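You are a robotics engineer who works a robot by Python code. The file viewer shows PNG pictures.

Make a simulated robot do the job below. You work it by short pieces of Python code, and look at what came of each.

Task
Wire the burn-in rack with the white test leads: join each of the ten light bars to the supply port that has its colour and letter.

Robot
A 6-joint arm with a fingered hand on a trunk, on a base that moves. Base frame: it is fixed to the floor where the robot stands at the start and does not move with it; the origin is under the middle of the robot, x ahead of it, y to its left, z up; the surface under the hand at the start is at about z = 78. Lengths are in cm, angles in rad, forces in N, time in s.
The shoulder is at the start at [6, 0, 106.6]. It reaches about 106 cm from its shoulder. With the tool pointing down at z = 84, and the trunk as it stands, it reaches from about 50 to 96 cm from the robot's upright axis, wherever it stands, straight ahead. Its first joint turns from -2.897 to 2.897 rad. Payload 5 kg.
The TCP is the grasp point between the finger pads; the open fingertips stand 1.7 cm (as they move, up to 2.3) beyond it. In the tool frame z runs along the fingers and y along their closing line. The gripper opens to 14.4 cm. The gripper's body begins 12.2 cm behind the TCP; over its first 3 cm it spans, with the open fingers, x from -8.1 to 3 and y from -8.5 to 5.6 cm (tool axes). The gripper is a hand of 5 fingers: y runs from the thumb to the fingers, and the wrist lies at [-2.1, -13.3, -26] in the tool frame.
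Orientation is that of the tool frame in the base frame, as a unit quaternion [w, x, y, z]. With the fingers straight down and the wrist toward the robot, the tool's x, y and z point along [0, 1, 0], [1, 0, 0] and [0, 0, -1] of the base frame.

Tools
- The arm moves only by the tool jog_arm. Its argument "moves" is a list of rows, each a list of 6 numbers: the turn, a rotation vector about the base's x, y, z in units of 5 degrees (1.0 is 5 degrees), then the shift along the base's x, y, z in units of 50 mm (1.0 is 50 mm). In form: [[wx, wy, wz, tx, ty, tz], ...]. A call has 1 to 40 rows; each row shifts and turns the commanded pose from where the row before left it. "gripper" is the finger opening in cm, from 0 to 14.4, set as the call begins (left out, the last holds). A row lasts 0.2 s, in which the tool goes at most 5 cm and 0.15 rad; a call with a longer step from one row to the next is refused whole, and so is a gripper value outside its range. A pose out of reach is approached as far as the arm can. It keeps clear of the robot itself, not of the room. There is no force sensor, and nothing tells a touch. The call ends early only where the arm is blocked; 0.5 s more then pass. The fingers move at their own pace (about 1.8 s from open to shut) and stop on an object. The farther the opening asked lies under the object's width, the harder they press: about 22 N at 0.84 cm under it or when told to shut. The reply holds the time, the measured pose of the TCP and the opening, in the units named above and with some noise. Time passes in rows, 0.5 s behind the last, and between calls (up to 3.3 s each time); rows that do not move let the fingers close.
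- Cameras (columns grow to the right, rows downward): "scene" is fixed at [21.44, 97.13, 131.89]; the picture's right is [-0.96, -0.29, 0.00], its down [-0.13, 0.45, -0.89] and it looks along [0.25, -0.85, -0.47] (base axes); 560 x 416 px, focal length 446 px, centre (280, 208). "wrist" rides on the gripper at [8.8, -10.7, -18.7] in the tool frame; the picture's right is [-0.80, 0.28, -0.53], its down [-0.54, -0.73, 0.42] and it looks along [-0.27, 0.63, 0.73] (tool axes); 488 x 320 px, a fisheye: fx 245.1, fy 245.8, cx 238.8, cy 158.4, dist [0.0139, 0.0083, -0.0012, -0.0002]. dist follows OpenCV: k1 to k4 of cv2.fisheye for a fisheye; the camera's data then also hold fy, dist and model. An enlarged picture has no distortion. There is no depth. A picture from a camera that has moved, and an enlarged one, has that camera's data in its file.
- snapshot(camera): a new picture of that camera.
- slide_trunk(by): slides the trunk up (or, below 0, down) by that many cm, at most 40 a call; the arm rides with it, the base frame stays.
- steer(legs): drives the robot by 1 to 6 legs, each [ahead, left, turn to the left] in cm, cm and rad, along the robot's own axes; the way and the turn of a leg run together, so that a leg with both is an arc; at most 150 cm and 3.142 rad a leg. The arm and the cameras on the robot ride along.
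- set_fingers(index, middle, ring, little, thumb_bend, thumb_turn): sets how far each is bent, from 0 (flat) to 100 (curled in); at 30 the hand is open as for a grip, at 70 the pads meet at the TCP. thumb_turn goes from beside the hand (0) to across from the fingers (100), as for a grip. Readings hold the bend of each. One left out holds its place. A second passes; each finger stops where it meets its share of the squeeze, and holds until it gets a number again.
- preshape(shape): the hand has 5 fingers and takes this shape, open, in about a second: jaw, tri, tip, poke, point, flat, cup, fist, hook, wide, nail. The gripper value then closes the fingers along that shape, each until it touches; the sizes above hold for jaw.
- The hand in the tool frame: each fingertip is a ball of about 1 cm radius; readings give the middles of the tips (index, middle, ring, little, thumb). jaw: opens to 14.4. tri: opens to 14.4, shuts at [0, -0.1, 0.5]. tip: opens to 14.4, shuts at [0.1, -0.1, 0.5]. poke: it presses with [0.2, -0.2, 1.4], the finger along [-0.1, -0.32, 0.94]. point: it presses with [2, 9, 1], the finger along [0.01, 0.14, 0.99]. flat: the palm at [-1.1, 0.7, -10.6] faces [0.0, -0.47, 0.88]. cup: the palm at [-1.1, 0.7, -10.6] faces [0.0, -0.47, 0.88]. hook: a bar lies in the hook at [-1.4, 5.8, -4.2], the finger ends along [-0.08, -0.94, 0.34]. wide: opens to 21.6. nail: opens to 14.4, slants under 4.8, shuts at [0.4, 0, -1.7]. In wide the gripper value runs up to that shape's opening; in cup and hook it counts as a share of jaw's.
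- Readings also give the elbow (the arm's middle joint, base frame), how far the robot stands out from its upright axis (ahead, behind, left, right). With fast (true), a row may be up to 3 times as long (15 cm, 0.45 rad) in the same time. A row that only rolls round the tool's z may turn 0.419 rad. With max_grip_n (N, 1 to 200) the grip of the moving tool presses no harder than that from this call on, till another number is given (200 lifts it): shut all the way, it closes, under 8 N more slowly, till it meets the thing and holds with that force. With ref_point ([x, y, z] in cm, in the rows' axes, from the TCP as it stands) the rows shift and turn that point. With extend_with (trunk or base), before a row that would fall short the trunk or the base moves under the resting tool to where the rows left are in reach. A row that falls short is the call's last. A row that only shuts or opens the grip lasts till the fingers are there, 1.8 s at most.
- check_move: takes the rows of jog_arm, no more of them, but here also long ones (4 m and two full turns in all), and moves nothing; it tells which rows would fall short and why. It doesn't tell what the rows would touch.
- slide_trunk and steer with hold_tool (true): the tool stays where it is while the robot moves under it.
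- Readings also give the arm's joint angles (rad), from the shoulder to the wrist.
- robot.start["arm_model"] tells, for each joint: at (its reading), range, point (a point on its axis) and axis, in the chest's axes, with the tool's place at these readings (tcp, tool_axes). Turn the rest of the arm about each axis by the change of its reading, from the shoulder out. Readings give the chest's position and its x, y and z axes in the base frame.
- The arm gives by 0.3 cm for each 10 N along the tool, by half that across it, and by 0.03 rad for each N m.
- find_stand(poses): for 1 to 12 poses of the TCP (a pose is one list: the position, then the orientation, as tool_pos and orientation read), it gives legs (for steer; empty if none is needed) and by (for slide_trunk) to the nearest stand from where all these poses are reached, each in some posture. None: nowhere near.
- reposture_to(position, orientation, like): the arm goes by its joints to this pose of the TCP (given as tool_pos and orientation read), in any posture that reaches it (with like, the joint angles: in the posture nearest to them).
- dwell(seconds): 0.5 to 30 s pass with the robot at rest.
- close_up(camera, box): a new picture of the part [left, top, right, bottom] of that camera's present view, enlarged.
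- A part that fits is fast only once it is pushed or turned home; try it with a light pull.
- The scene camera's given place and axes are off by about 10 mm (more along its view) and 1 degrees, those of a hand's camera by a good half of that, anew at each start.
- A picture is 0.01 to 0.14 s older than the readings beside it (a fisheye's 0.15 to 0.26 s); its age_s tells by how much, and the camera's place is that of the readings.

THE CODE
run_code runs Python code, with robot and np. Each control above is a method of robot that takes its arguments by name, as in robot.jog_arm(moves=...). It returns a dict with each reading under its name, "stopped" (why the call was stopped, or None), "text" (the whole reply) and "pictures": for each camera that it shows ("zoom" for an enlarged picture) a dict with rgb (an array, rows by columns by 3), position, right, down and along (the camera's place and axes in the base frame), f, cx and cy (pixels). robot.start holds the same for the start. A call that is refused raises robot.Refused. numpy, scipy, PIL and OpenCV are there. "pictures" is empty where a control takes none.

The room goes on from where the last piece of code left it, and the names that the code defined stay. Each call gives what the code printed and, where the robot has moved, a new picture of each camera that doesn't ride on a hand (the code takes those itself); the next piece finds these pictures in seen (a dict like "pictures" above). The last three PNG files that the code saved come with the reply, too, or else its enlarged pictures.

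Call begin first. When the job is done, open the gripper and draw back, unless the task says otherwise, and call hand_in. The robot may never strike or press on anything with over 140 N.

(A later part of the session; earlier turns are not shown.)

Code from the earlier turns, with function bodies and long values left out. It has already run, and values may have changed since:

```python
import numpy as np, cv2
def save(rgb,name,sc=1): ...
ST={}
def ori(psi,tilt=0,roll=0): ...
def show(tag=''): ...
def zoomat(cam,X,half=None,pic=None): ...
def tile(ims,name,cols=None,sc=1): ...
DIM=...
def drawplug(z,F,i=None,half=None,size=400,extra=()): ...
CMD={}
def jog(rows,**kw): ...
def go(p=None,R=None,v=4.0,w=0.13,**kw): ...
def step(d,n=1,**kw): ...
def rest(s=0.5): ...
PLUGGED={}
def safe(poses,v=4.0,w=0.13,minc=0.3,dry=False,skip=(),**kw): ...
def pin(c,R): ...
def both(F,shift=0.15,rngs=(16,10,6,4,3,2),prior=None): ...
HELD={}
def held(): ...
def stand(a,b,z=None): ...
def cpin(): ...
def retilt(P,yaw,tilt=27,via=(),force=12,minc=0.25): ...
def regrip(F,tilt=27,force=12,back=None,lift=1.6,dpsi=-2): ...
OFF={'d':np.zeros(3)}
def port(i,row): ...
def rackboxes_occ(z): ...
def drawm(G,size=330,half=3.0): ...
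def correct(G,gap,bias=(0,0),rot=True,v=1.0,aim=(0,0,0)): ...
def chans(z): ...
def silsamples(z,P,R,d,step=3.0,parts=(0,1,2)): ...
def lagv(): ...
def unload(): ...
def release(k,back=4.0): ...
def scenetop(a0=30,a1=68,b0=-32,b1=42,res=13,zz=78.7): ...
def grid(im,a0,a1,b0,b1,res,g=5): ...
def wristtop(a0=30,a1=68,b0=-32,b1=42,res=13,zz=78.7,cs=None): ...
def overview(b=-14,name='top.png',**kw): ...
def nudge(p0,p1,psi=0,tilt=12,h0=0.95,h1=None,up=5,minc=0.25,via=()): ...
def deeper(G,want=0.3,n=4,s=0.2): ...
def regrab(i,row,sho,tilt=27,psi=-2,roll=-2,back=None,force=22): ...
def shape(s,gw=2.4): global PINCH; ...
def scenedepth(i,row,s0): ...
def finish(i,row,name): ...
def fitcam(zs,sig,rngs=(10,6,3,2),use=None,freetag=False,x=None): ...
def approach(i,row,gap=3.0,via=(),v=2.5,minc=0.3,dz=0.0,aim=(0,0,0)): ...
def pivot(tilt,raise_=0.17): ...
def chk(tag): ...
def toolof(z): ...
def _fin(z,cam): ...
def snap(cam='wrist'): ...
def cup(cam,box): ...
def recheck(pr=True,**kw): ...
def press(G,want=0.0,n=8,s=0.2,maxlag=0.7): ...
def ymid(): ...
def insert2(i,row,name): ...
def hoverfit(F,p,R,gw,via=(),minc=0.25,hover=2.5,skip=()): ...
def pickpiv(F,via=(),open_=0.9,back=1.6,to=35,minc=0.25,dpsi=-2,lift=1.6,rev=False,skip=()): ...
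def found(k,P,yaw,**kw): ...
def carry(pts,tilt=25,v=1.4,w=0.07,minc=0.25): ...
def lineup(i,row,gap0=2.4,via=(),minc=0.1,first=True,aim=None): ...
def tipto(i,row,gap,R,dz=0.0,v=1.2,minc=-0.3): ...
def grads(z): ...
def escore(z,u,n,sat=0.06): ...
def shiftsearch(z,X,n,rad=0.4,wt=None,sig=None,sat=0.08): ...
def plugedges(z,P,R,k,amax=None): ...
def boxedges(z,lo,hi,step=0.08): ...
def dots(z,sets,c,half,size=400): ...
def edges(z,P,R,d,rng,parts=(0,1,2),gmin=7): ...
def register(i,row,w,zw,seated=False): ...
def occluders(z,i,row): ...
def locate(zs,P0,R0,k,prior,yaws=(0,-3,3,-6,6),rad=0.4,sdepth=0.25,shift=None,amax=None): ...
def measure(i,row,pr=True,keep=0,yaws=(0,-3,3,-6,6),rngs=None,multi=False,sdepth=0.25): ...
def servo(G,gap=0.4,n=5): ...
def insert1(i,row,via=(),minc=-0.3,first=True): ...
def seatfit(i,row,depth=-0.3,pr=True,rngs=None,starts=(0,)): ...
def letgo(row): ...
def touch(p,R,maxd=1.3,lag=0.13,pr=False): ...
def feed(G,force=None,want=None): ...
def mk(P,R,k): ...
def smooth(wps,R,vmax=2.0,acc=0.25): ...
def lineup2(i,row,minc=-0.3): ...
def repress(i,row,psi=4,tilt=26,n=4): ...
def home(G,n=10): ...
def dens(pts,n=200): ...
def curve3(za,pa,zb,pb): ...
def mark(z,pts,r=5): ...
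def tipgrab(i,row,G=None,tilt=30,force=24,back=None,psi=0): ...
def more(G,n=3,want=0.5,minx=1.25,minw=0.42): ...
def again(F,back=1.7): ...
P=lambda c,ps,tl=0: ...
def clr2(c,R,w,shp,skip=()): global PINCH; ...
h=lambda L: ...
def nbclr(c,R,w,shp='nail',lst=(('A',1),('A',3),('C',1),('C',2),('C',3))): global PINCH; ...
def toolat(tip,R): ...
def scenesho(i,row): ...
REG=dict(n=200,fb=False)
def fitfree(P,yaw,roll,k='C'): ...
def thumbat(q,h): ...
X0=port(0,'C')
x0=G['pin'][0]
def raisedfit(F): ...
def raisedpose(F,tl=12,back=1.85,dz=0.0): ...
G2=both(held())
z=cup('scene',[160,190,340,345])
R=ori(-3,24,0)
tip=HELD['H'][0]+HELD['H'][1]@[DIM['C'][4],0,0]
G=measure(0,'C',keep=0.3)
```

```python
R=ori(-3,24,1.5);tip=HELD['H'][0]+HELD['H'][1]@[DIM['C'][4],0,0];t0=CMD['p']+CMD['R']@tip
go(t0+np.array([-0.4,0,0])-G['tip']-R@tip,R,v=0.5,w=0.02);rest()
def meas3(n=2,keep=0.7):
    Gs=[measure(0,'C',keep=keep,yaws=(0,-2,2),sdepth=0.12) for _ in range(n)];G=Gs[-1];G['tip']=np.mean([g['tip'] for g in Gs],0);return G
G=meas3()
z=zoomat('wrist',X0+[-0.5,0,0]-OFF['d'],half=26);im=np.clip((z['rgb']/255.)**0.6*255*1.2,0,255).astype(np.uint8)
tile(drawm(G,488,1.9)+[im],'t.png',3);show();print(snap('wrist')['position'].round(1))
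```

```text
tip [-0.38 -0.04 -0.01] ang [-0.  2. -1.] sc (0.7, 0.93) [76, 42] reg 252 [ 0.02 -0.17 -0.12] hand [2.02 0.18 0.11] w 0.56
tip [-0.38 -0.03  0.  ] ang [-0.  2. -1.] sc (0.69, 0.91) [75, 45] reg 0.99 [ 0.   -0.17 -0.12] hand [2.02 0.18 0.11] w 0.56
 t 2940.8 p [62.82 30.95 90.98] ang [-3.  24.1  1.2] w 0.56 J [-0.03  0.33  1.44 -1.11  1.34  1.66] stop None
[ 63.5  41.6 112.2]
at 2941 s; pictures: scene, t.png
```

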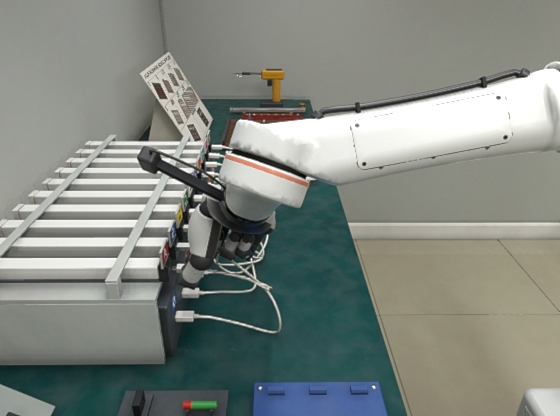

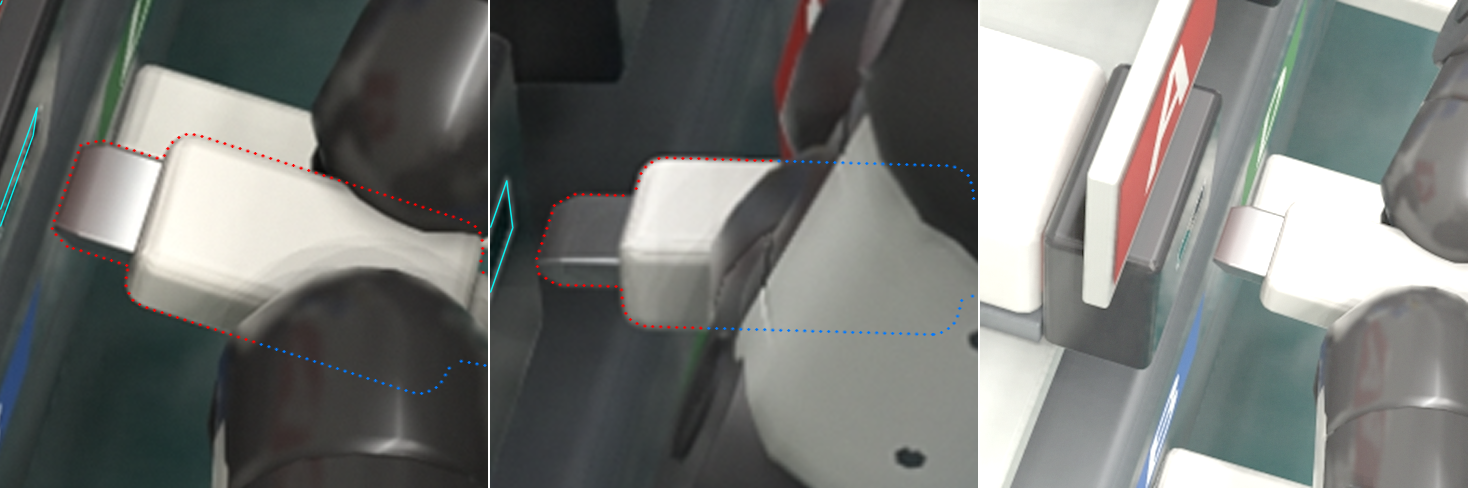

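```python
l0=lagv();step([0.24,0.02,0],2);rest();G=meas3();ims=drawm(G,300,1.9)
for j in range(4):
    if abs(G['tip'][1])<0.04 and abs(G['tip'][2])<0.035: break
    step([min(0,-0.1-G['tip'][0]),-G['tip'][1]*0.7,-G['tip'][2]*0.7]);rest();G=meas3()
else: raise RuntimeError('not centred')
x0=G['pin'][0]
for j in range(4):
    step([0.13,-G['tip'][1]*0.5,-G['tip'][2]*0.5],2);rest();G=meas3(1,0.35);lg=lagv()-l0;print('   lag',lg.round(2));ims+=drawm(G,300,1.9)
    if G['tip'][0]>0.24 or G['pin'][0]<x0-0.13 or abs(G['ang'][1]-2)>4: break
tile(ims,'t.png',4)
```

```text
tip [-0.2  -0.05  0.03] ang [-0.  2. -1.] sc (0.68, 0.9) [75, 35] reg 0.99 [ 0.03 -0.06 -0.2 ] hand [2.02 0.18 0.11] w 0.56
tip [-0.2  -0.02  0.05] ang [ 0.  3. -1.] sc (0.68, 0.88) [76, 38] reg 0.99 [ 0.02 -0.04 -0.21] hand [2.02 0.19 0.13] w 0.56
tip [-0.19 -0.03  0.04] ang [ 0.  3. -1.] sc (0.68, 0.91) [75, 31] reg 0.99 [ 0.02 -0.05 -0.21] hand [2.02 0.18 0.12] w 0.56
tip [-0.2  -0.02  0.05] ang [ 0.  3. -1.] sc (0.68, 0.9) [76, 32] reg 0.99 [ 0.02 -0.05 -0.22] hand [2.02 0.19 0.12] w 0.56
tip [-0.2   0.01 -0.05] ang [ 0.  3. -1.] sc (0.68, 0.85) [69, 40] reg 0.98 [-0.15 -0.04 -0.23] hand [2.02 0.22 0.19] w 0.56
tip [-0.2   0.01 -0.05] ang [ 0.  3. -1.] sc (0.67, 0.92) [72, 41] reg 0.99 [-0.15 -0.05 -0.22] hand [2.02 0.22 0.19] w 0.56
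tip [-0.2   0.01 -0.04] ang [ 0.  3. -1.] sc (0.67, 0.91) [75, 37] reg 0.99 [-0.15 -0.04 -0.22] hand [2.02 0.21 0.18] w 0.56
tip [-0.2   0.   -0.04] ang [ 0.  3. -1.] sc (0.67, 0.92) [69, 37] reg 0.99 [-0.15 -0.04 -0.22] hand [2.02 0.21 0.17] w 0.56
tip [-0.24  0.12  0.08] ang [ 2.  3. -1.] sc (0.63, 0.93) [62, 38] reg 0.99 [-0.12 -0.11 -0.17] hand [2.01 0.17 0.1 ] w 0.56
tip [-0.23  0.11  0.07] ang [ 1.  3. -1.] sc (0.67, 0.92) [72, 40] reg 0.99 [-0.12 -0.12 -0.17] hand [2.01 0.16 0.1 ] w 0.56
Traceback (most recent call last):
  File "code383", line 5, in <module>
    else: raise RuntimeError('not centred')
          ^^^^^^^^^^^^^^^^^^^^^^^^^^^^^^^^^
RuntimeError: not centred
at 2946 s; pictures: scene, 7733_zoom.png, 7734_zoom.png, 7736_zoom.png
```

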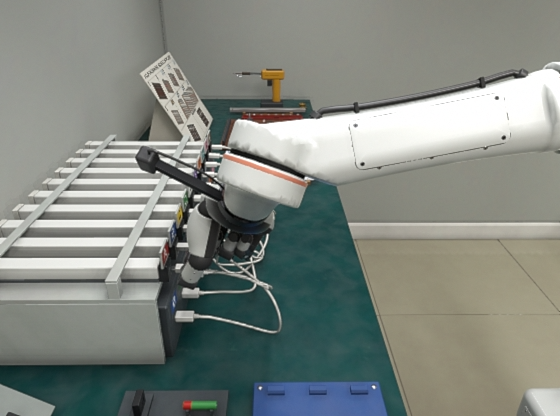

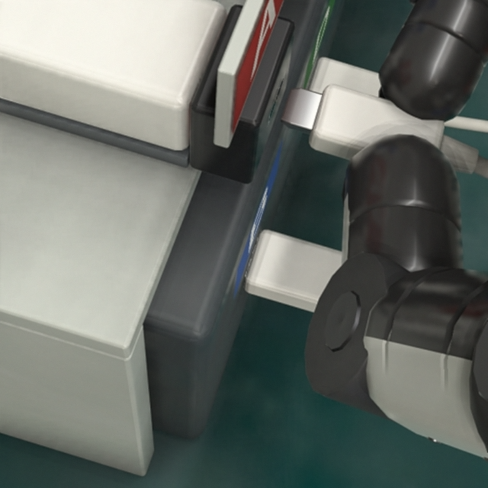

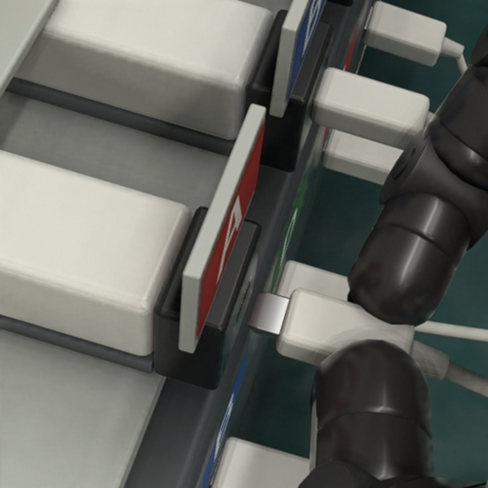

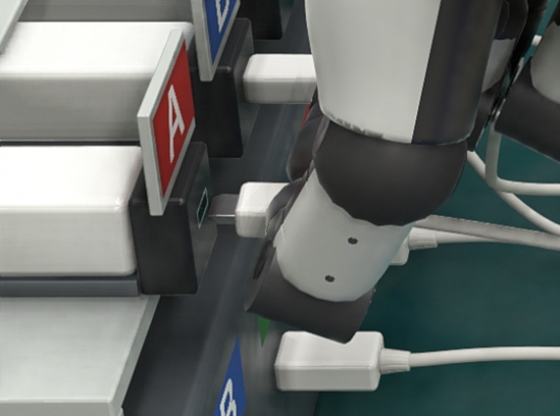

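```python
def runup(corr):
    step(np.array([-0.7,-0.3,0])+corr*[0,1,1],2);step([0,0.3,0],2);step([0.7+corr[0],0,0],4);rest()
corr_=np.array([-0.17,0,0])-G['tip']
for j in range(6):
    runup(corr_);G=meas3();corr_=(np.array([-0.17,0,0])-G['tip'])*[0.8,0.8,0.8]
    if abs(G['tip'][1])<0.035 and abs(G['tip'][2])<0.03: break
z=zoomat('wrist',X0+[-0.5,0,0]-OFF['d'],half=26);im=np.clip((z['rgb']/255.)**0.6*255*1.2,0,255).astype(np.uint8)
tile(drawm(G,488,2.1)+[im],'t.png',3)
```

```text
tip [-0.15 -0.02 -0.  ] ang [ 1.  3. -1.] sc (0.66, 0.79) [62, 39] reg 0.99 [-0.07 -0.1  -0.18] hand [2.02 0.21 0.19] w 0.56
tip [-0.14  0.    0.01] ang [ 1.  3. -1.] sc (0.65, 0.89) [69, 41] reg 0.99 [-0.07 -0.09 -0.19] hand [2.04 0.23 0.23] w 0.56
at 2949 s; pictures: scene, t.png
```

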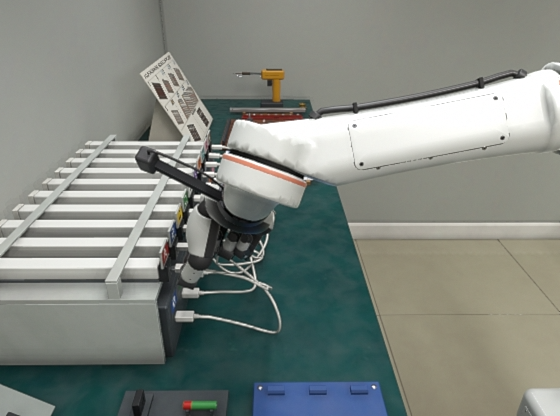

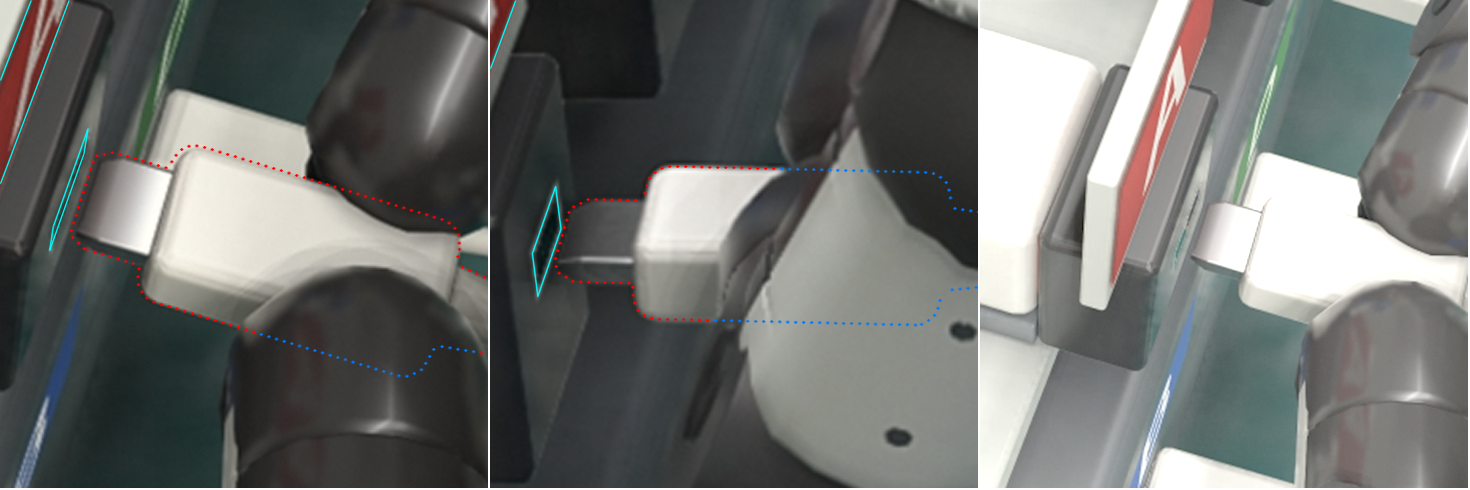

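```python
l0=lagv();x0=G['pin'][0];ims=[]
for j,s in enumerate((0.3,0.14,0.14,0.14)):
    step([s,0,0],2);rest();G=meas3(1,0.35);lg=lagv()-l0;print('   lag',lg.round(2));ims+=drawm(G,300,1.9)
    if G['tip'][0]>0.28 or G['pin'][0]<x0-0.15 or abs(G['ang'][1]-3)>4: break
tile(ims,'t.png',4)
```

```text
tip [0.1  0.03 0.02] ang [ 2.  3. -1.] sc (0.64, 0.88) [62, 26] reg 0.99 [-0.15 -0.04 -0.23] hand [1.97 0.18 0.13] w 0.56
   lag [0.06 0.02 0.04]
tip [ 0.14  0.02 -0.03] ang [ 4.  4. -0.] sc (0.64, 0.86) [53, 17] reg 0.99 [-0.16  0.01 -0.27] hand [1.93 0.16 0.11] w 0.58
   lag [-0.05  0.01  0.05]
tip [ 0.16  0.01 -0.04] ang [4. 4. 0.] sc (0.66, 0.87) [54, 13] reg 0.99 [-0.16 -0.   -0.26] hand [1.9  0.17 0.11] w 0.6
   lag [-0.1  -0.07  0.02]
tip [0.22 0.03 0.  ] ang [4. 4. 0.] sc (0.68, 0.86) [60, 16] reg 0.99 [-0.2  -0.07 -0.21] hand [1.89 0.17 0.12] w 0.66
   lag [-0.25 -0.16  0.15]
at 2953 s; pictures: scene, t.png
```

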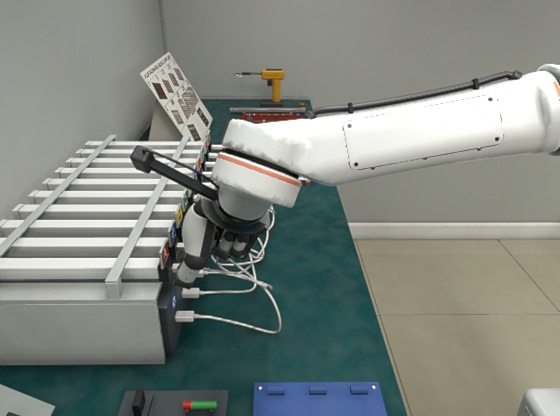

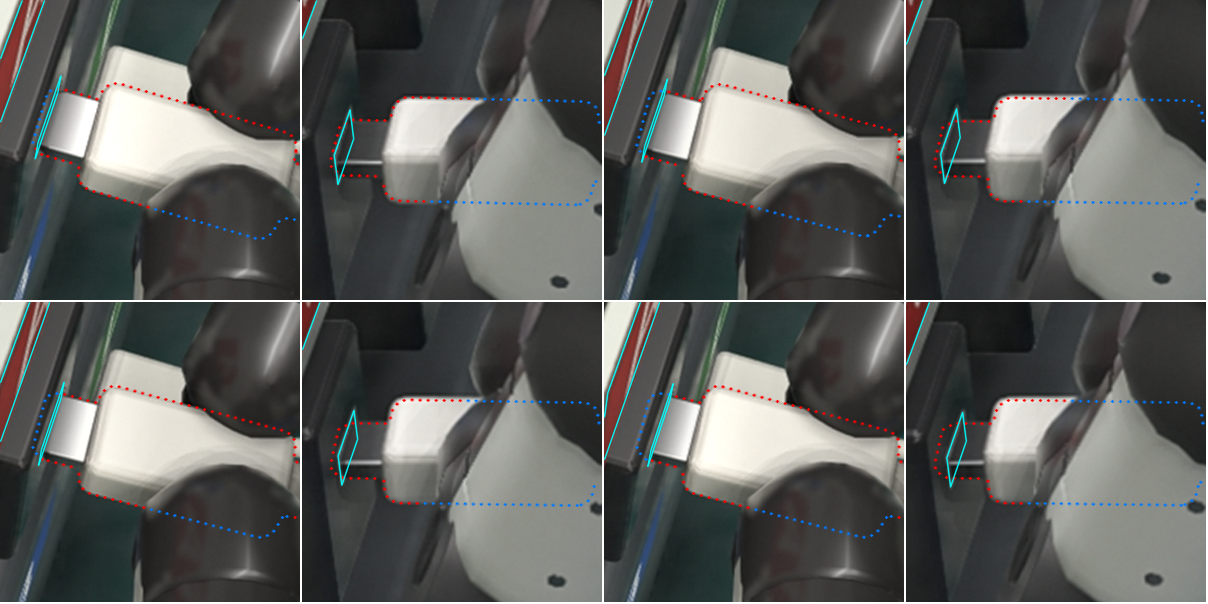

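```python
jog([[0]*6]*2,gripper=0,max_grip_n=22);ims=[];tot=np.zeros(2)
for j in range(5):
    e=np.clip(np.radians([G['ang'][0],G['ang'][1]-1])*1.8,-0.13,0.13)*(np.abs(G['ang'][:2]-[0,1])>1.5);e=np.clip(tot+e,-0.4,0.4)-tot;tot+=e
    step([0.12 if j else 0.05,e[0],e[1]],2);rest();G=measure(0,'C',keep=0.2,yaws=(0,-3,3),sdepth=0.15);lg=lagv()-l0;print('   lag',lg.round(2),e.round(2));ims+=drawm(G,300,1.9)
    if G['tip'][0]>0.6 or G['pin'][0]<1.4 or G['ang'][1]>8 or lg[0]<-0.6: break
tile(ims[-8:],'t.png',4)
```

```text
tip [0.29 0.04 0.03] ang [5. 4. 0.] sc (0.6, 0.9) [51, 15] reg 0.99 [-0.01 -0.09 -0.19] hand [1.89 0.11 0.11] w 0.64
   lag [-0.07 -0.18 -0.02] [0.13 0.09]
tip [0.3  0.03 0.08] ang [4. 3. 1.] sc (0.66, 0.82) [49, 11] reg 0.99 [-0.01 -0.01 -0.25] hand [1.87 0.09 0.04] w 0.55
   lag [-0.35 -0.24  0.1 ] [0.13 0.09]
tip [0.35 0.11 0.16] ang [2. 2. 1.] sc (0.62, 0.68) [57, 11] reg 0.98 [-0.03 -0.07 -0.22] hand [1.87 0.08 0.01] w 0.57
   lag [-0.3  -0.4   0.11] [0.13 0.07]
tip [0.61 0.06 0.12] ang [2. 3. 0.] sc (0.65, 0.69) [40, 13] reg 0.98 [-0.14 -0.09 -0.21] hand [1.89 0.13 0.09] w 0.57
   lag [-0.33 -0.22  0.03] [0.01 0.  ]
at 2958 s; pictures: scene, t.png
```

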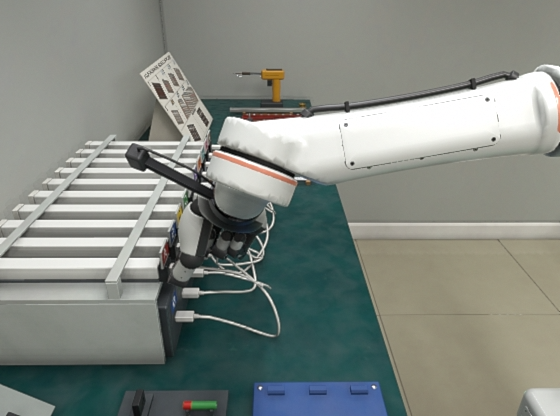

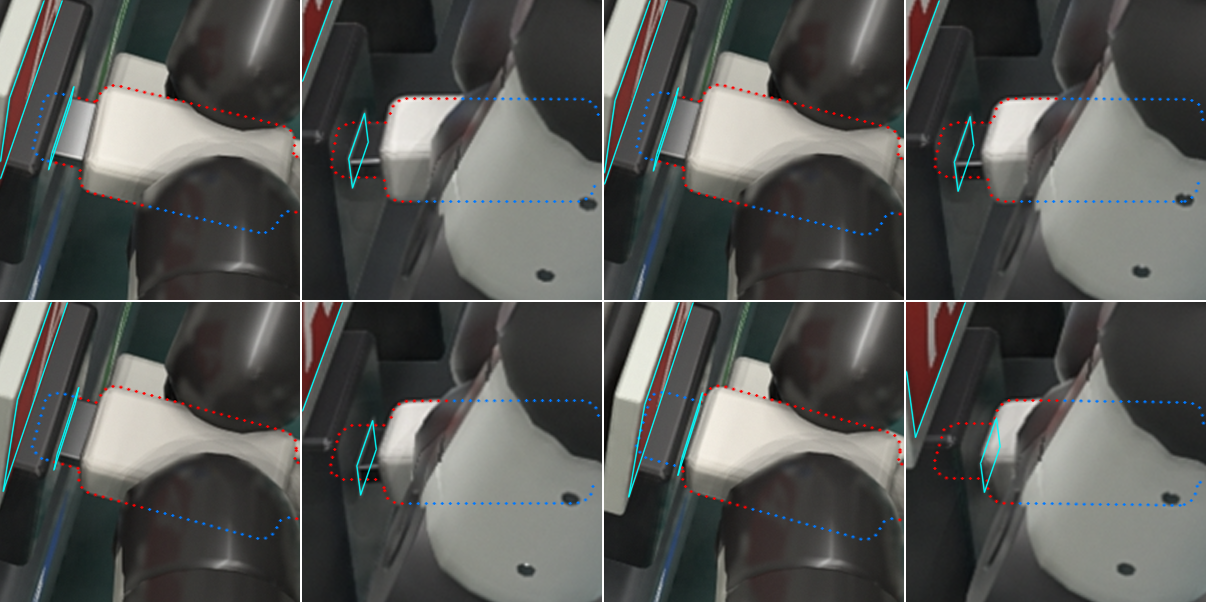

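```python
step([0.12,-0.15,-0.08],2);rest();G=measure(0,'C',keep=0.2,yaws=(0,-3,3),sdepth=0.1);print((lagv()-l0).round(2))
step([0.1,0,0],2);rest();G=measure(0,'C',keep=0.2,yaws=(0,-3,3),sdepth=0.1);print((lagv()-l0).round(2))
unload();jog([[0]*6]*2,gripper=1.9);rest();step([-0.3,0.1,1.4],3);step([-3.0,0,3.0],4);HELD.clear()
R=ori(0,28);safe([(pin(cpin()+[-1,0,0.5],R),R)],minc=0.1,v=1.5);rest();PLUGGED[('C',0)]='L8'
G=seatfit(0,'C',0);tile(drawm(G,420,2.4),'t.png',2);show()
```

```text
tip [0.67 0.05 0.1 ] ang [3. 2. 0.] sc (0.63, 0.76) [42, 13] reg 0.99 [-0.14 -0.09 -0.2 ] hand [1.87 0.14 0.1 ] w 0.58
[-0.24 -0.13  0.13]
tip [0.66 0.11 0.14] ang [3. 3. 0.] sc (0.66, 0.77) [51, 10] reg 0.98 [-0.17 -0.11 -0.18] hand [1.86 0.11 0.05] w 0.58
[-0.32 -0.14  0.12]
seat: sho 0.01 ang [-0.1  0.1 -1.2] sc 0.94 [84, 64] reg 386 hand [ 5.97  0.15 -4.8 ]
 t 2966.8 p [59.9  31.1  95.79] ang [ 0.1 28.  -0.2] w 1.85 J [-0.03  0.17  1.55 -1.12  1.29  1.65] stop None
at 2967 s; pictures: scene, t.png
```

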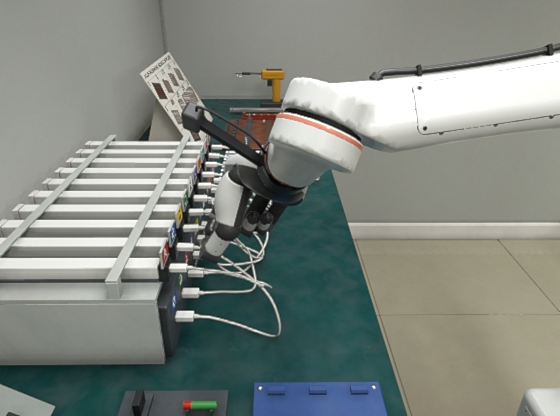

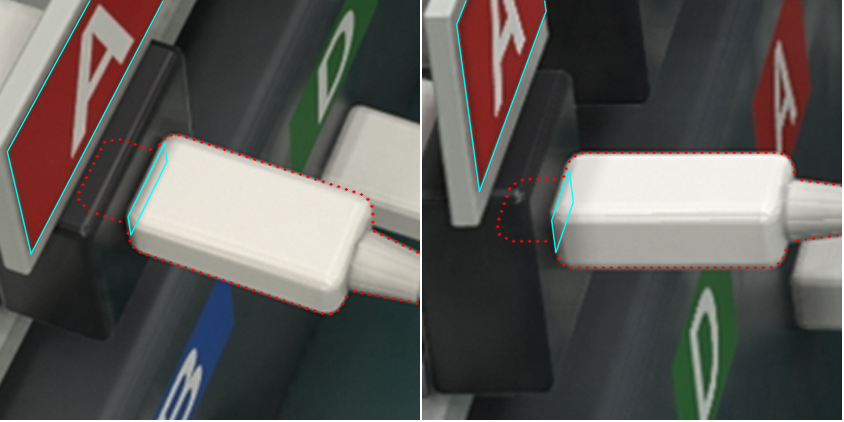

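```python
REG.update(n=200,fb=False);RES={};IMS={}
def survey(i,rows=('C','A'),dz=5.5,da=-8):
    R=ori(0,28);c=port(i,'C')+[da,0,dz];safe([(pin(c,R),R)],v=2.5);rest()
    for row in rows:
        OFF['d']=np.array([-0.1,0,-0.05]);Gs=[seatfit(i,row,0,pr=False) for _ in range(2)];G=Gs[-1];RES[(row,i)]=G;IMS[(row,i)]=drawm(G,250,2.3)
        print(row,i,[(g['sho'][0].round(2),g['ang'].round(1),g['inl']) for g in Gs])
for i in range(0,5): survey(i)
tile(sum([IMS[('C',i)]+IMS[('A',i)] for i in range(5)],[]),'t.png',4)
```

```text
C 0 [(np.float64(0.0), array([-0.1,  0.1, -1. ]), [82, 68]), (np.float64(0.0), array([-0.1,  0. , -0.9]), [85, 68])]
A 0 [(np.float64(-0.01), array([ 0.3,  0.3, -0.9]), [89, 95]), (np.float64(-0.01), array([ 0.4,  0.3, -0.9]), [89, 95])]
C 1 [(np.float64(-0.01), array([0. , 3. , 0.6]), [81, 83]), (np.float64(-0.01), array([-0.1,  2.9,  0.5]), [72, 86])]
A 1 [(np.float64(0.0), array([-0.1,  0.3,  1.9]), [92, 72]), (np.float64(0.0), array([-0.1,  0.1, -0.2]), [92, 95])]
C 2 [(np.float64(0.0), array([-0.1, -1.6,  0.6]), [81, 89]), (np.float64(0.0), array([-0.1, -1.5,  0.6]), [81, 95])]
A 2 [(np.float64(-0.02), array([-0.1,  0.9,  1.6]), [87, 73]), (np.float64(-0.02), array([-0.1,  0.9,  1.5]), [86, 75])]
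C 3 [(np.float64(-0.02), array([ 2.3, -0.1, -1.4]), [86, 64]), (np.float64(-0.02), array([ 2.3, -0.2, -1.4]), [88, 65])]
A 3 [(np.float64(-0.03), array([0.9, 4.4, 0.6]), [94, 66]), (np.float64(-0.03), array([0.9, 4.4, 0.9]), [98, 63])]
C 4 [(np.float64(-0.01), array([ 0.2,  0.9, -0.2]), [82, 62]), (np.float64(-0.01), array([ 0.2,  0.9, -0.4]), [79, 68])]
A 4 [(np.float64(-0.0), array([0.3, 0.8, 0.1]), [93, 72]), (np.float64(-0.0), array([ 0.4,  0.9, -0.7]), [87, 87])]
at 2974 s; pictures: scene, t.png
```

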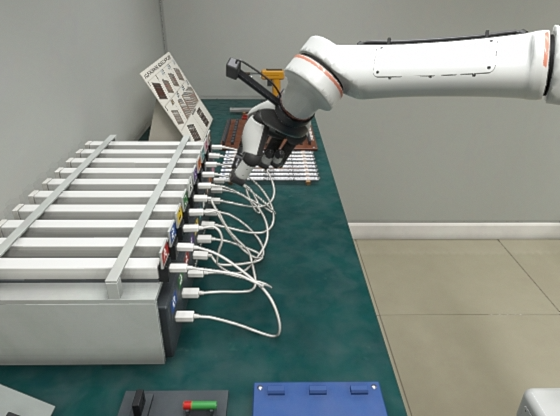

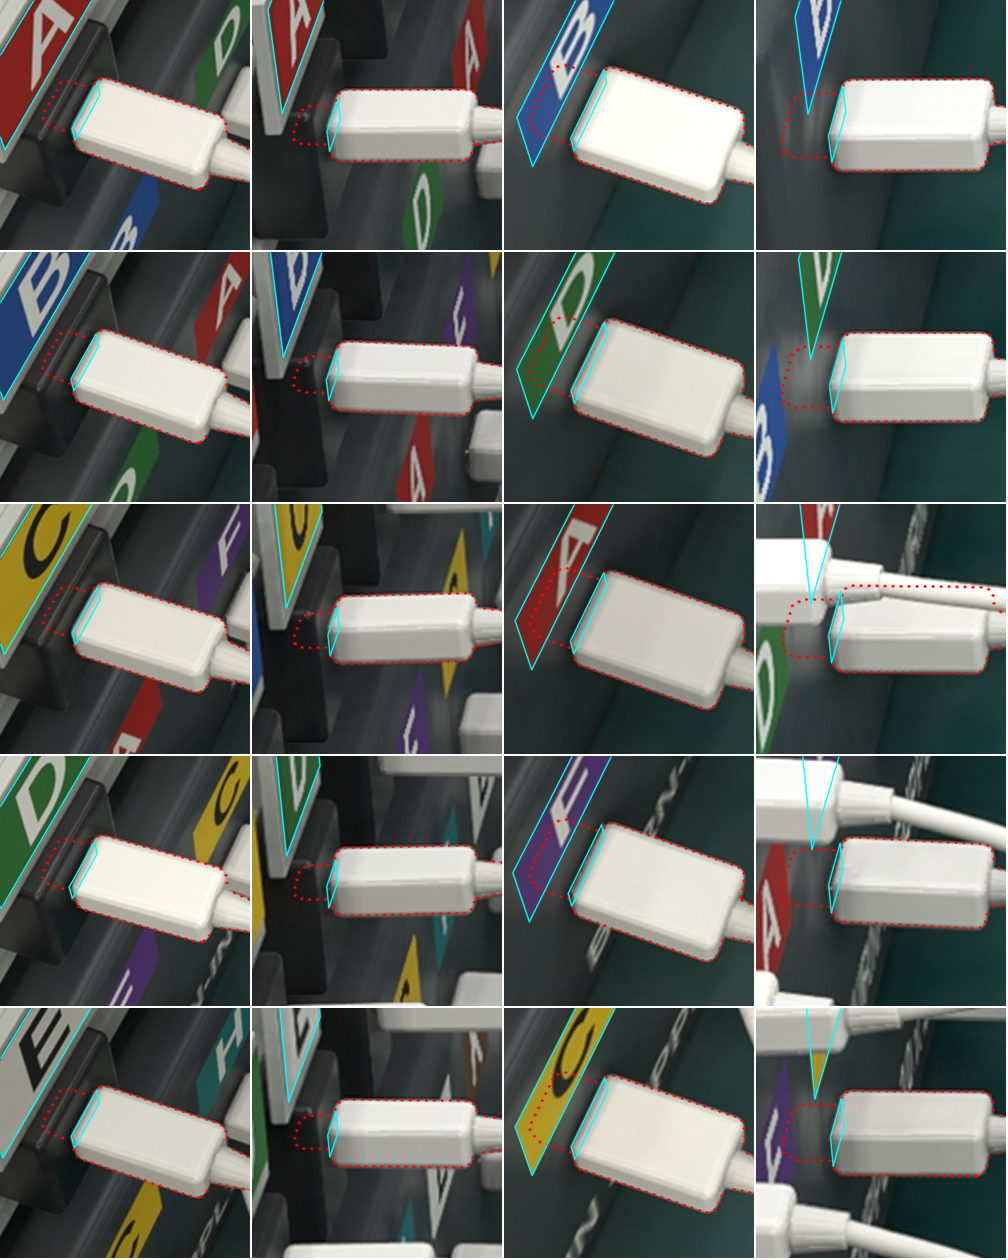

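```python
safe([P([50,10,103],0,25)],v=3);stand(-11,5,86)
for i in range(5,10): survey(i)
tile(sum([IMS[('C',i)]+IMS[('A',i)] for i in range(5,10)],[]),'t.png',4)
```

```text
chest [-10.9   5.5  86.1]
 t 2983.7 p [ 50.25  10.28 101.2 ] ang [ 0.6 25.  -0.2] w 1.85 J [-0.4   0.02  1.58 -1.31  1.77  1.63] stop None
C 5 [(np.float64(-0.01), array([ 1.3,  0.3, -0.7]), [75, 71]), (np.float64(-0.01), array([ 1.3,  0.2, -0.4]), [75, 74])]
A 5 [(np.float64(-0.0), array([0.1, 3. , 1.1]), [88, 64]), (np.float64(-0.0), array([0.1, 3.1, 1. ]), [93, 66])]
C 6 [(np.float64(-0.02), array([2.9, 1. , 0.9]), [77, 75]), (np.float64(-0.02), array([2.9, 1.1, 1.2]), [78, 74])]
A 6 [(np.float64(-0.0), array([-0.6,  1.3, -0. ]), [92, 63]), (np.float64(-0.01), array([-0.7,  1.3,  0. ]), [91, 61])]
C 7 [(np.float64(0.01), array([-0. ,  0.3,  1. ]), [77, 71]), (np.float64(0.01), array([0. , 0.3, 1. ]), [76, 68])]
A 7 [(np.float64(-0.01), array([0.4, 3. , 1.2]), [93, 59]), (np.float64(-0.0), array([0.4, 3. , 1.1]), [95, 61])]
C 8 [(np.float64(-0.02), array([-0.,  4.,  1.]), [74, 55]), (np.float64(-0.02), array([0., 4., 1.]), [68, 56])]
A 8 [(np.float64(0.0), array([0. , 1.1, 1.8]), [90, 68]), (np.float64(0.0), array([0.1, 1.1, 1.7]), [88, 64])]
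C 9 [(np.float64(-0.02), array([2. , 1.6, 0.7]), [77, 51]), (np.float64(-0.02), array([2.1, 1.6, 0.7]), [86, 57])]
A 9 [(np.float64(0.01), array([0.2, 0.8, 1.1]), [93, 53]), (np.float64(0.02), array([0.2, 0.9, 1.1]), [96, 57])]
at 2992 s; pictures: scene, t.png
```

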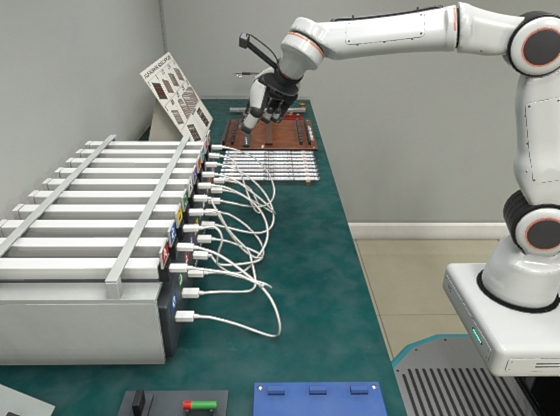

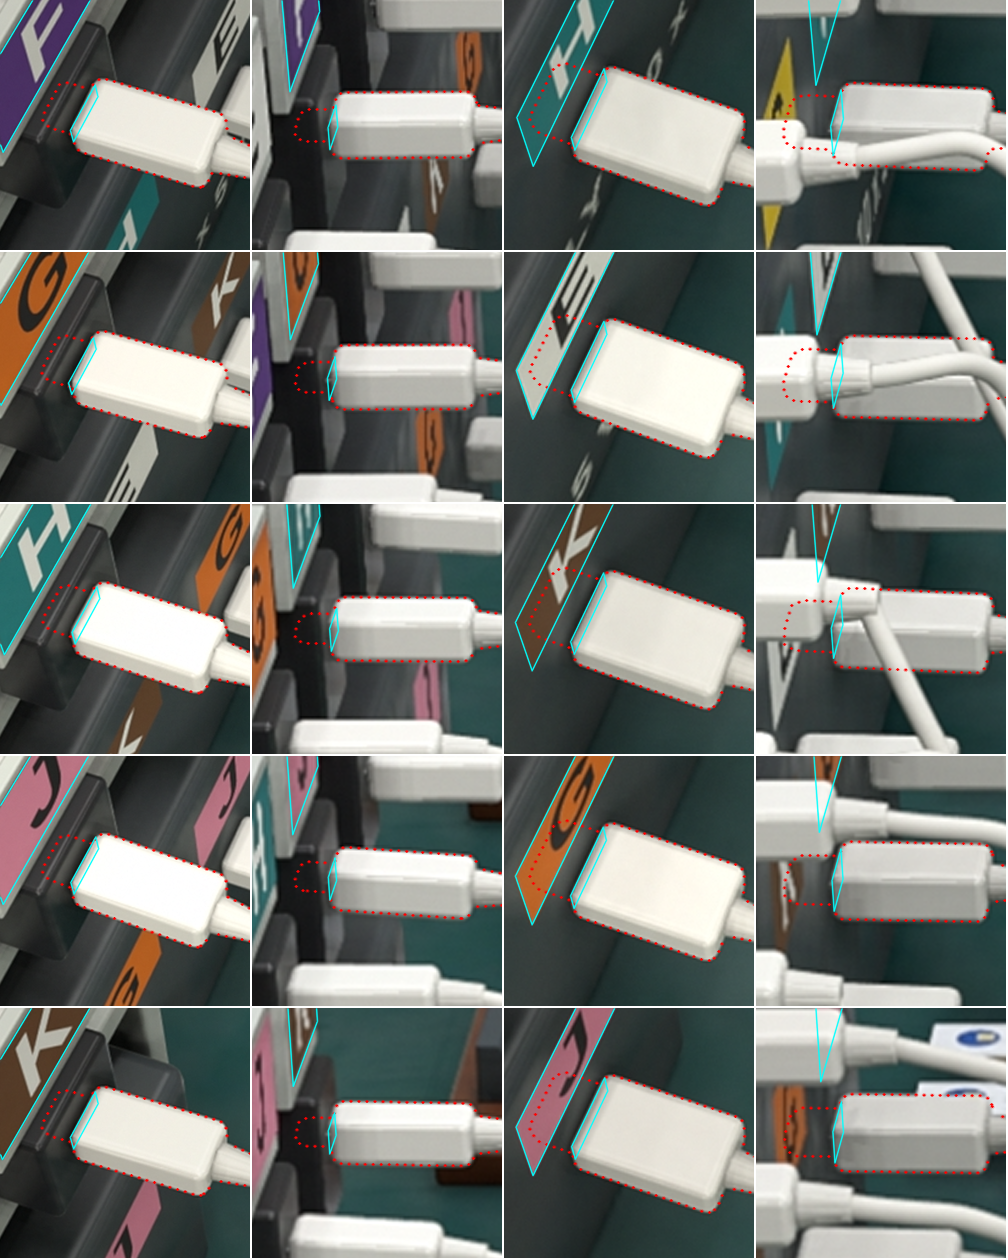

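```python
safe([P([55,-15.3,100],0,28)],v=2);shape('tip',2.15);safe([P(port(8,'C')+[-6.5,0,4.5],0,28)],v=1.5);rest()
OFF['d']=np.array([-0.1,0,-0.05])
G,ok=tipgrab(8,'C',force=5,psi=0,roll=-1,back=1.7);print(ok,ST['r']['fingertips'][0],ST['r']['fingertips'][4])
tile(drawm(G,400,2.6),'t.png',2);show()
```

```text
seat: sho -0.02 ang [0.1 4.  1.3] sc 0.89 [86, 54] reg 694 hand [ 6.29 -0.13 -4.93]
centre [-0.05 -0.03  0.16] [-0.05 -0.05  0.03] w 0.68 0.68
seat: sho 0.0 ang [-1.9  2.3 -0.5] sc 0.69 [47, 14] reg 359 hand [1.68 0.01 0.01]
True [0.17, 1.3, 0.67] [0.0, -1.55, 0.41]
 t 3005.6 p [ 63.65 -15.23  92.78] ang [-0.1 29.9 -0.8] w 0.68 J [ 0.13  0.27  1.51 -1.07  1.08  1.68] stop None
at 3006 s; pictures: scene, t.png
```

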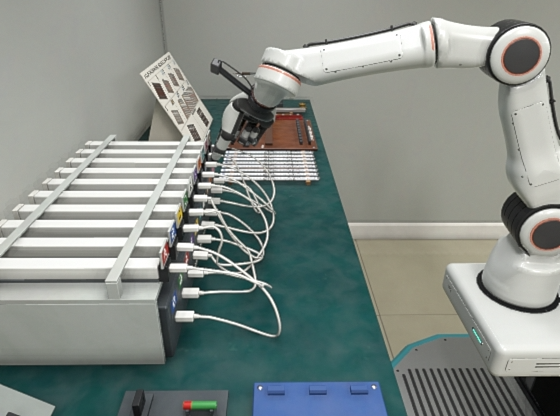

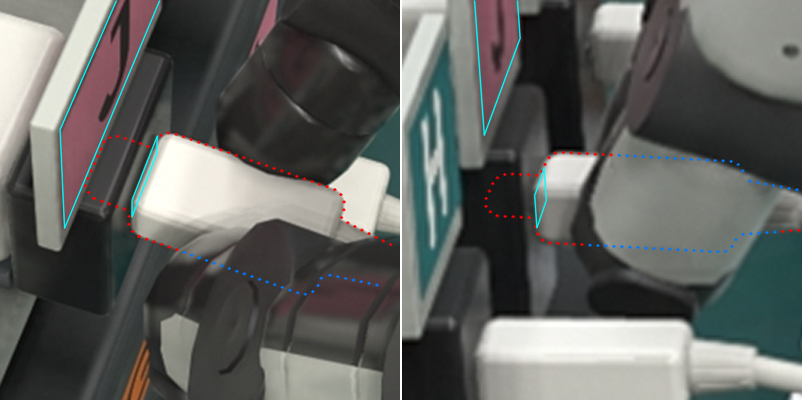

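```python
l0=lagv();ims=[]
for j in range(4):
    step([-0.11,0,0],2);rest();G=seatfit(8,'C',G['sho'][0]);print('  lag',(lagv()-l0).round(2));ims+=drawm(G,300,2.2)[:1]
    if G['sho'][0]<-0.08 or G['pin'][0]>1.95: break
tile(ims,'t.png',4)
```

```text
seat: sho -0.02 ang [-1.9  2.3  0.1] sc 0.71 [49, 18] reg 391 hand [ 1.71 -0.   -0.03]
  lag [ 0.06 -0.02 -0.01]
seat: sho 0.01 ang [-5.4 -0.1 -0.2] sc 0.7 [32, 9] reg 380 hand [1.74 0.11 0.06]
  lag [ 0.11 -0.07  0.02]
seat: sho -0.0 ang [-4.5  2.1 -0.1] sc 0.69 [41, 11] reg 400 hand [1.81 0.09 0.02]
  lag [ 0.28 -0.06  0.03]
seat: sho -0.01 ang [-5.6  2.3 -0.1] sc 0.72 [37, 15] reg 435 hand [1.9  0.12 0.06]
  lag [ 0.17 -0.02 -0.01]
at 3010 s; pictures: scene, t.png
```

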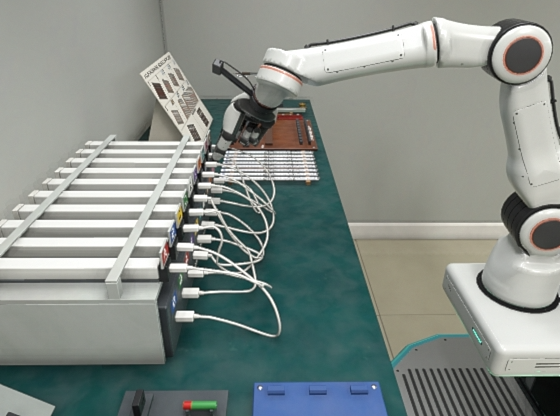

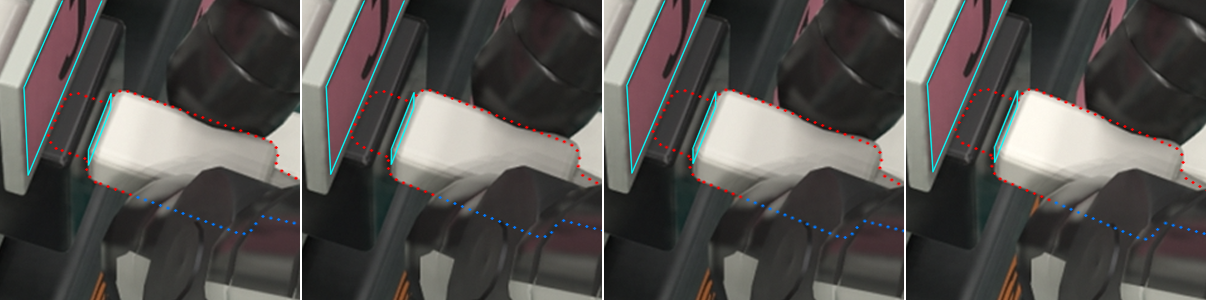

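```python
step([0.2,-0.05,0],2);jog([[0]*6]*2,gripper=0,max_grip_n=22);rest();G=seatfit(8,'C',0)
G=home(G,n=4);G=finish(8,'C',PLUGGED[('C',8)]);N=seatfit(7,'C',0)
tile(drawm(G,400,2.6),'t.png',2);show()
```

```text
seat: sho -0.04 ang [-5.9 -5.7 -0.8] sc 0.68 [29, 14] reg 414 hand [1.64 0.22 0.38]
push (lag shoulder yaw pitch inl) (-0.00 -0.02 -2 1 [46, 14]) (-0.23 -0.03 -1 1 [45, 12]) (-0.28 -0.02 -2 -2 [42, 13]) (-0.45 0.03 -3 -0 [29, 22]) hand [1.59 0.08 0.1 ]
seat: sho -0.0 ang [-0.4  1.2 -0.7] sc 0.91 [74, 66] reg 698 hand [ 5.49 -0.09 -5.45]
neighbour -0.01 [ 2.6  1.9 -1.1] [74, 72]
seat: sho 0.01 ang [0.  0.3 1.1] sc 0.96 [71, 69] reg 665 hand [ 5.57  5.51 -5.48]
 t 3022.1 p [ 59.74 -15.13  98.28] ang [ 0.  29.8 -0.8] w 2.22 J [ 0.14  0.15  1.54 -1.04  1.15  1.57] stop None
at 3022 s; pictures: scene, t.png
```

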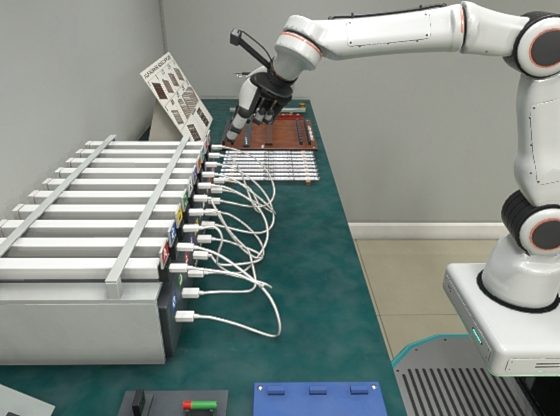

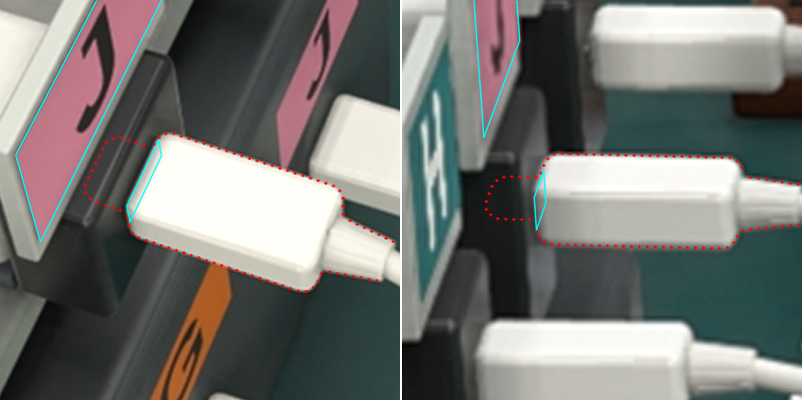

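```python
safe([P([52,-12,102],0,28),P([44,13.7,102],0,28),P([43,13.7,93],0,28)],v=3);rest()
zs_=cup('scene',[170,200,300,300]);zw_=zoomat('wrist',[57,12,86],half=66)
save(zw_['rgb'],'zw.png',2);save(zs_['rgb'],'zs.png',2);show()
```

```text
t 3026.9 p [42.82 13.48 93.06] ang [-0.4 28.2  0.1] w 2.22 J [-0.56 -0.13  1.96 -1.31  1.68  1.99] stop None
at 3027 s; pictures: scene, zw.png, zs.png
```

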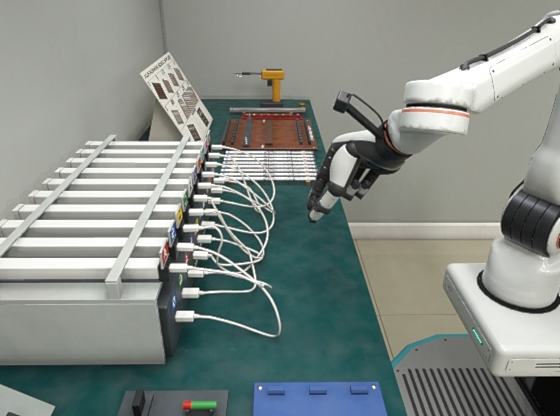

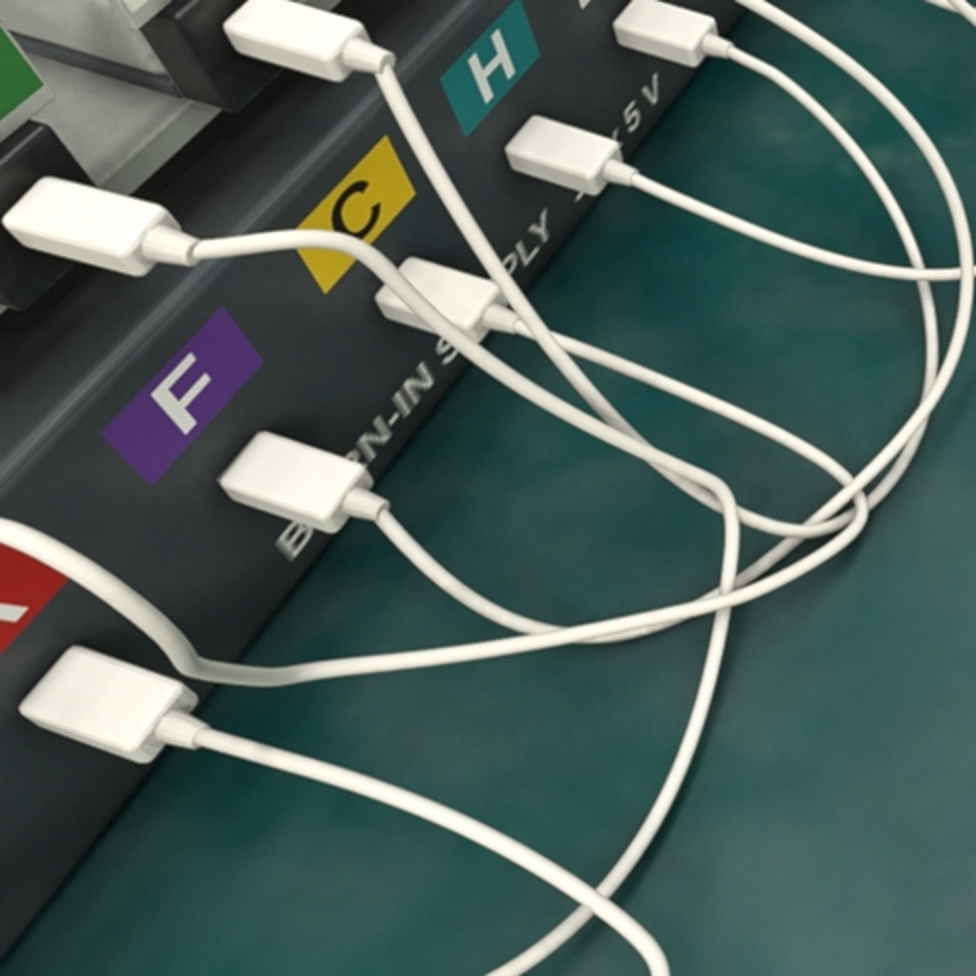

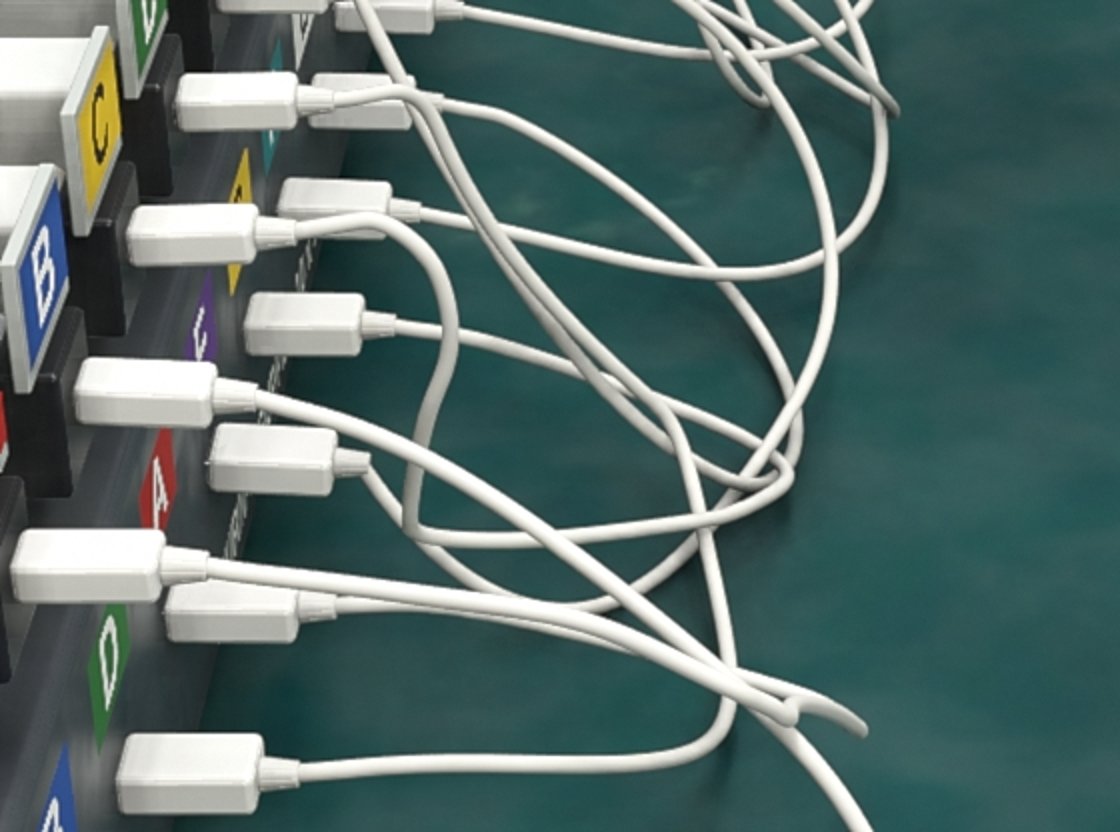

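```python
R=ori(0,30,0)
safe([(pin([51,14.5,87.8],R),R),(pin([58.3,14.2,87],R),R)],v=1.2,w=0.05,gripper=2.5);rest()
OFF['d']=np.array([-0.05,0,-0.05]);G=seatfit(3,'A',-0.03);tile(drawm(G,400,2.6),'t.png',2)
z=cup('scene',[165,205,285,300]);save(z['rgb'],'z.png',1.5);save(snap('wrist')['rgb'],'w.png',2);show()
```

```text
seat: sho -0.03 ang [ 1.   4.5 -0.4] sc 0.94 [89, 77] reg 608 hand [ 6.9  -0.55 -3.98]
 t 3031.2 p [58.12 14.02 87.  ] ang [ 0. 30.  0.] w 2.52 J [-0.42  0.26  1.66 -1.28  1.44  2.08] stop None
at 3031 s; pictures: scene, t.png, z.png, w.png
```

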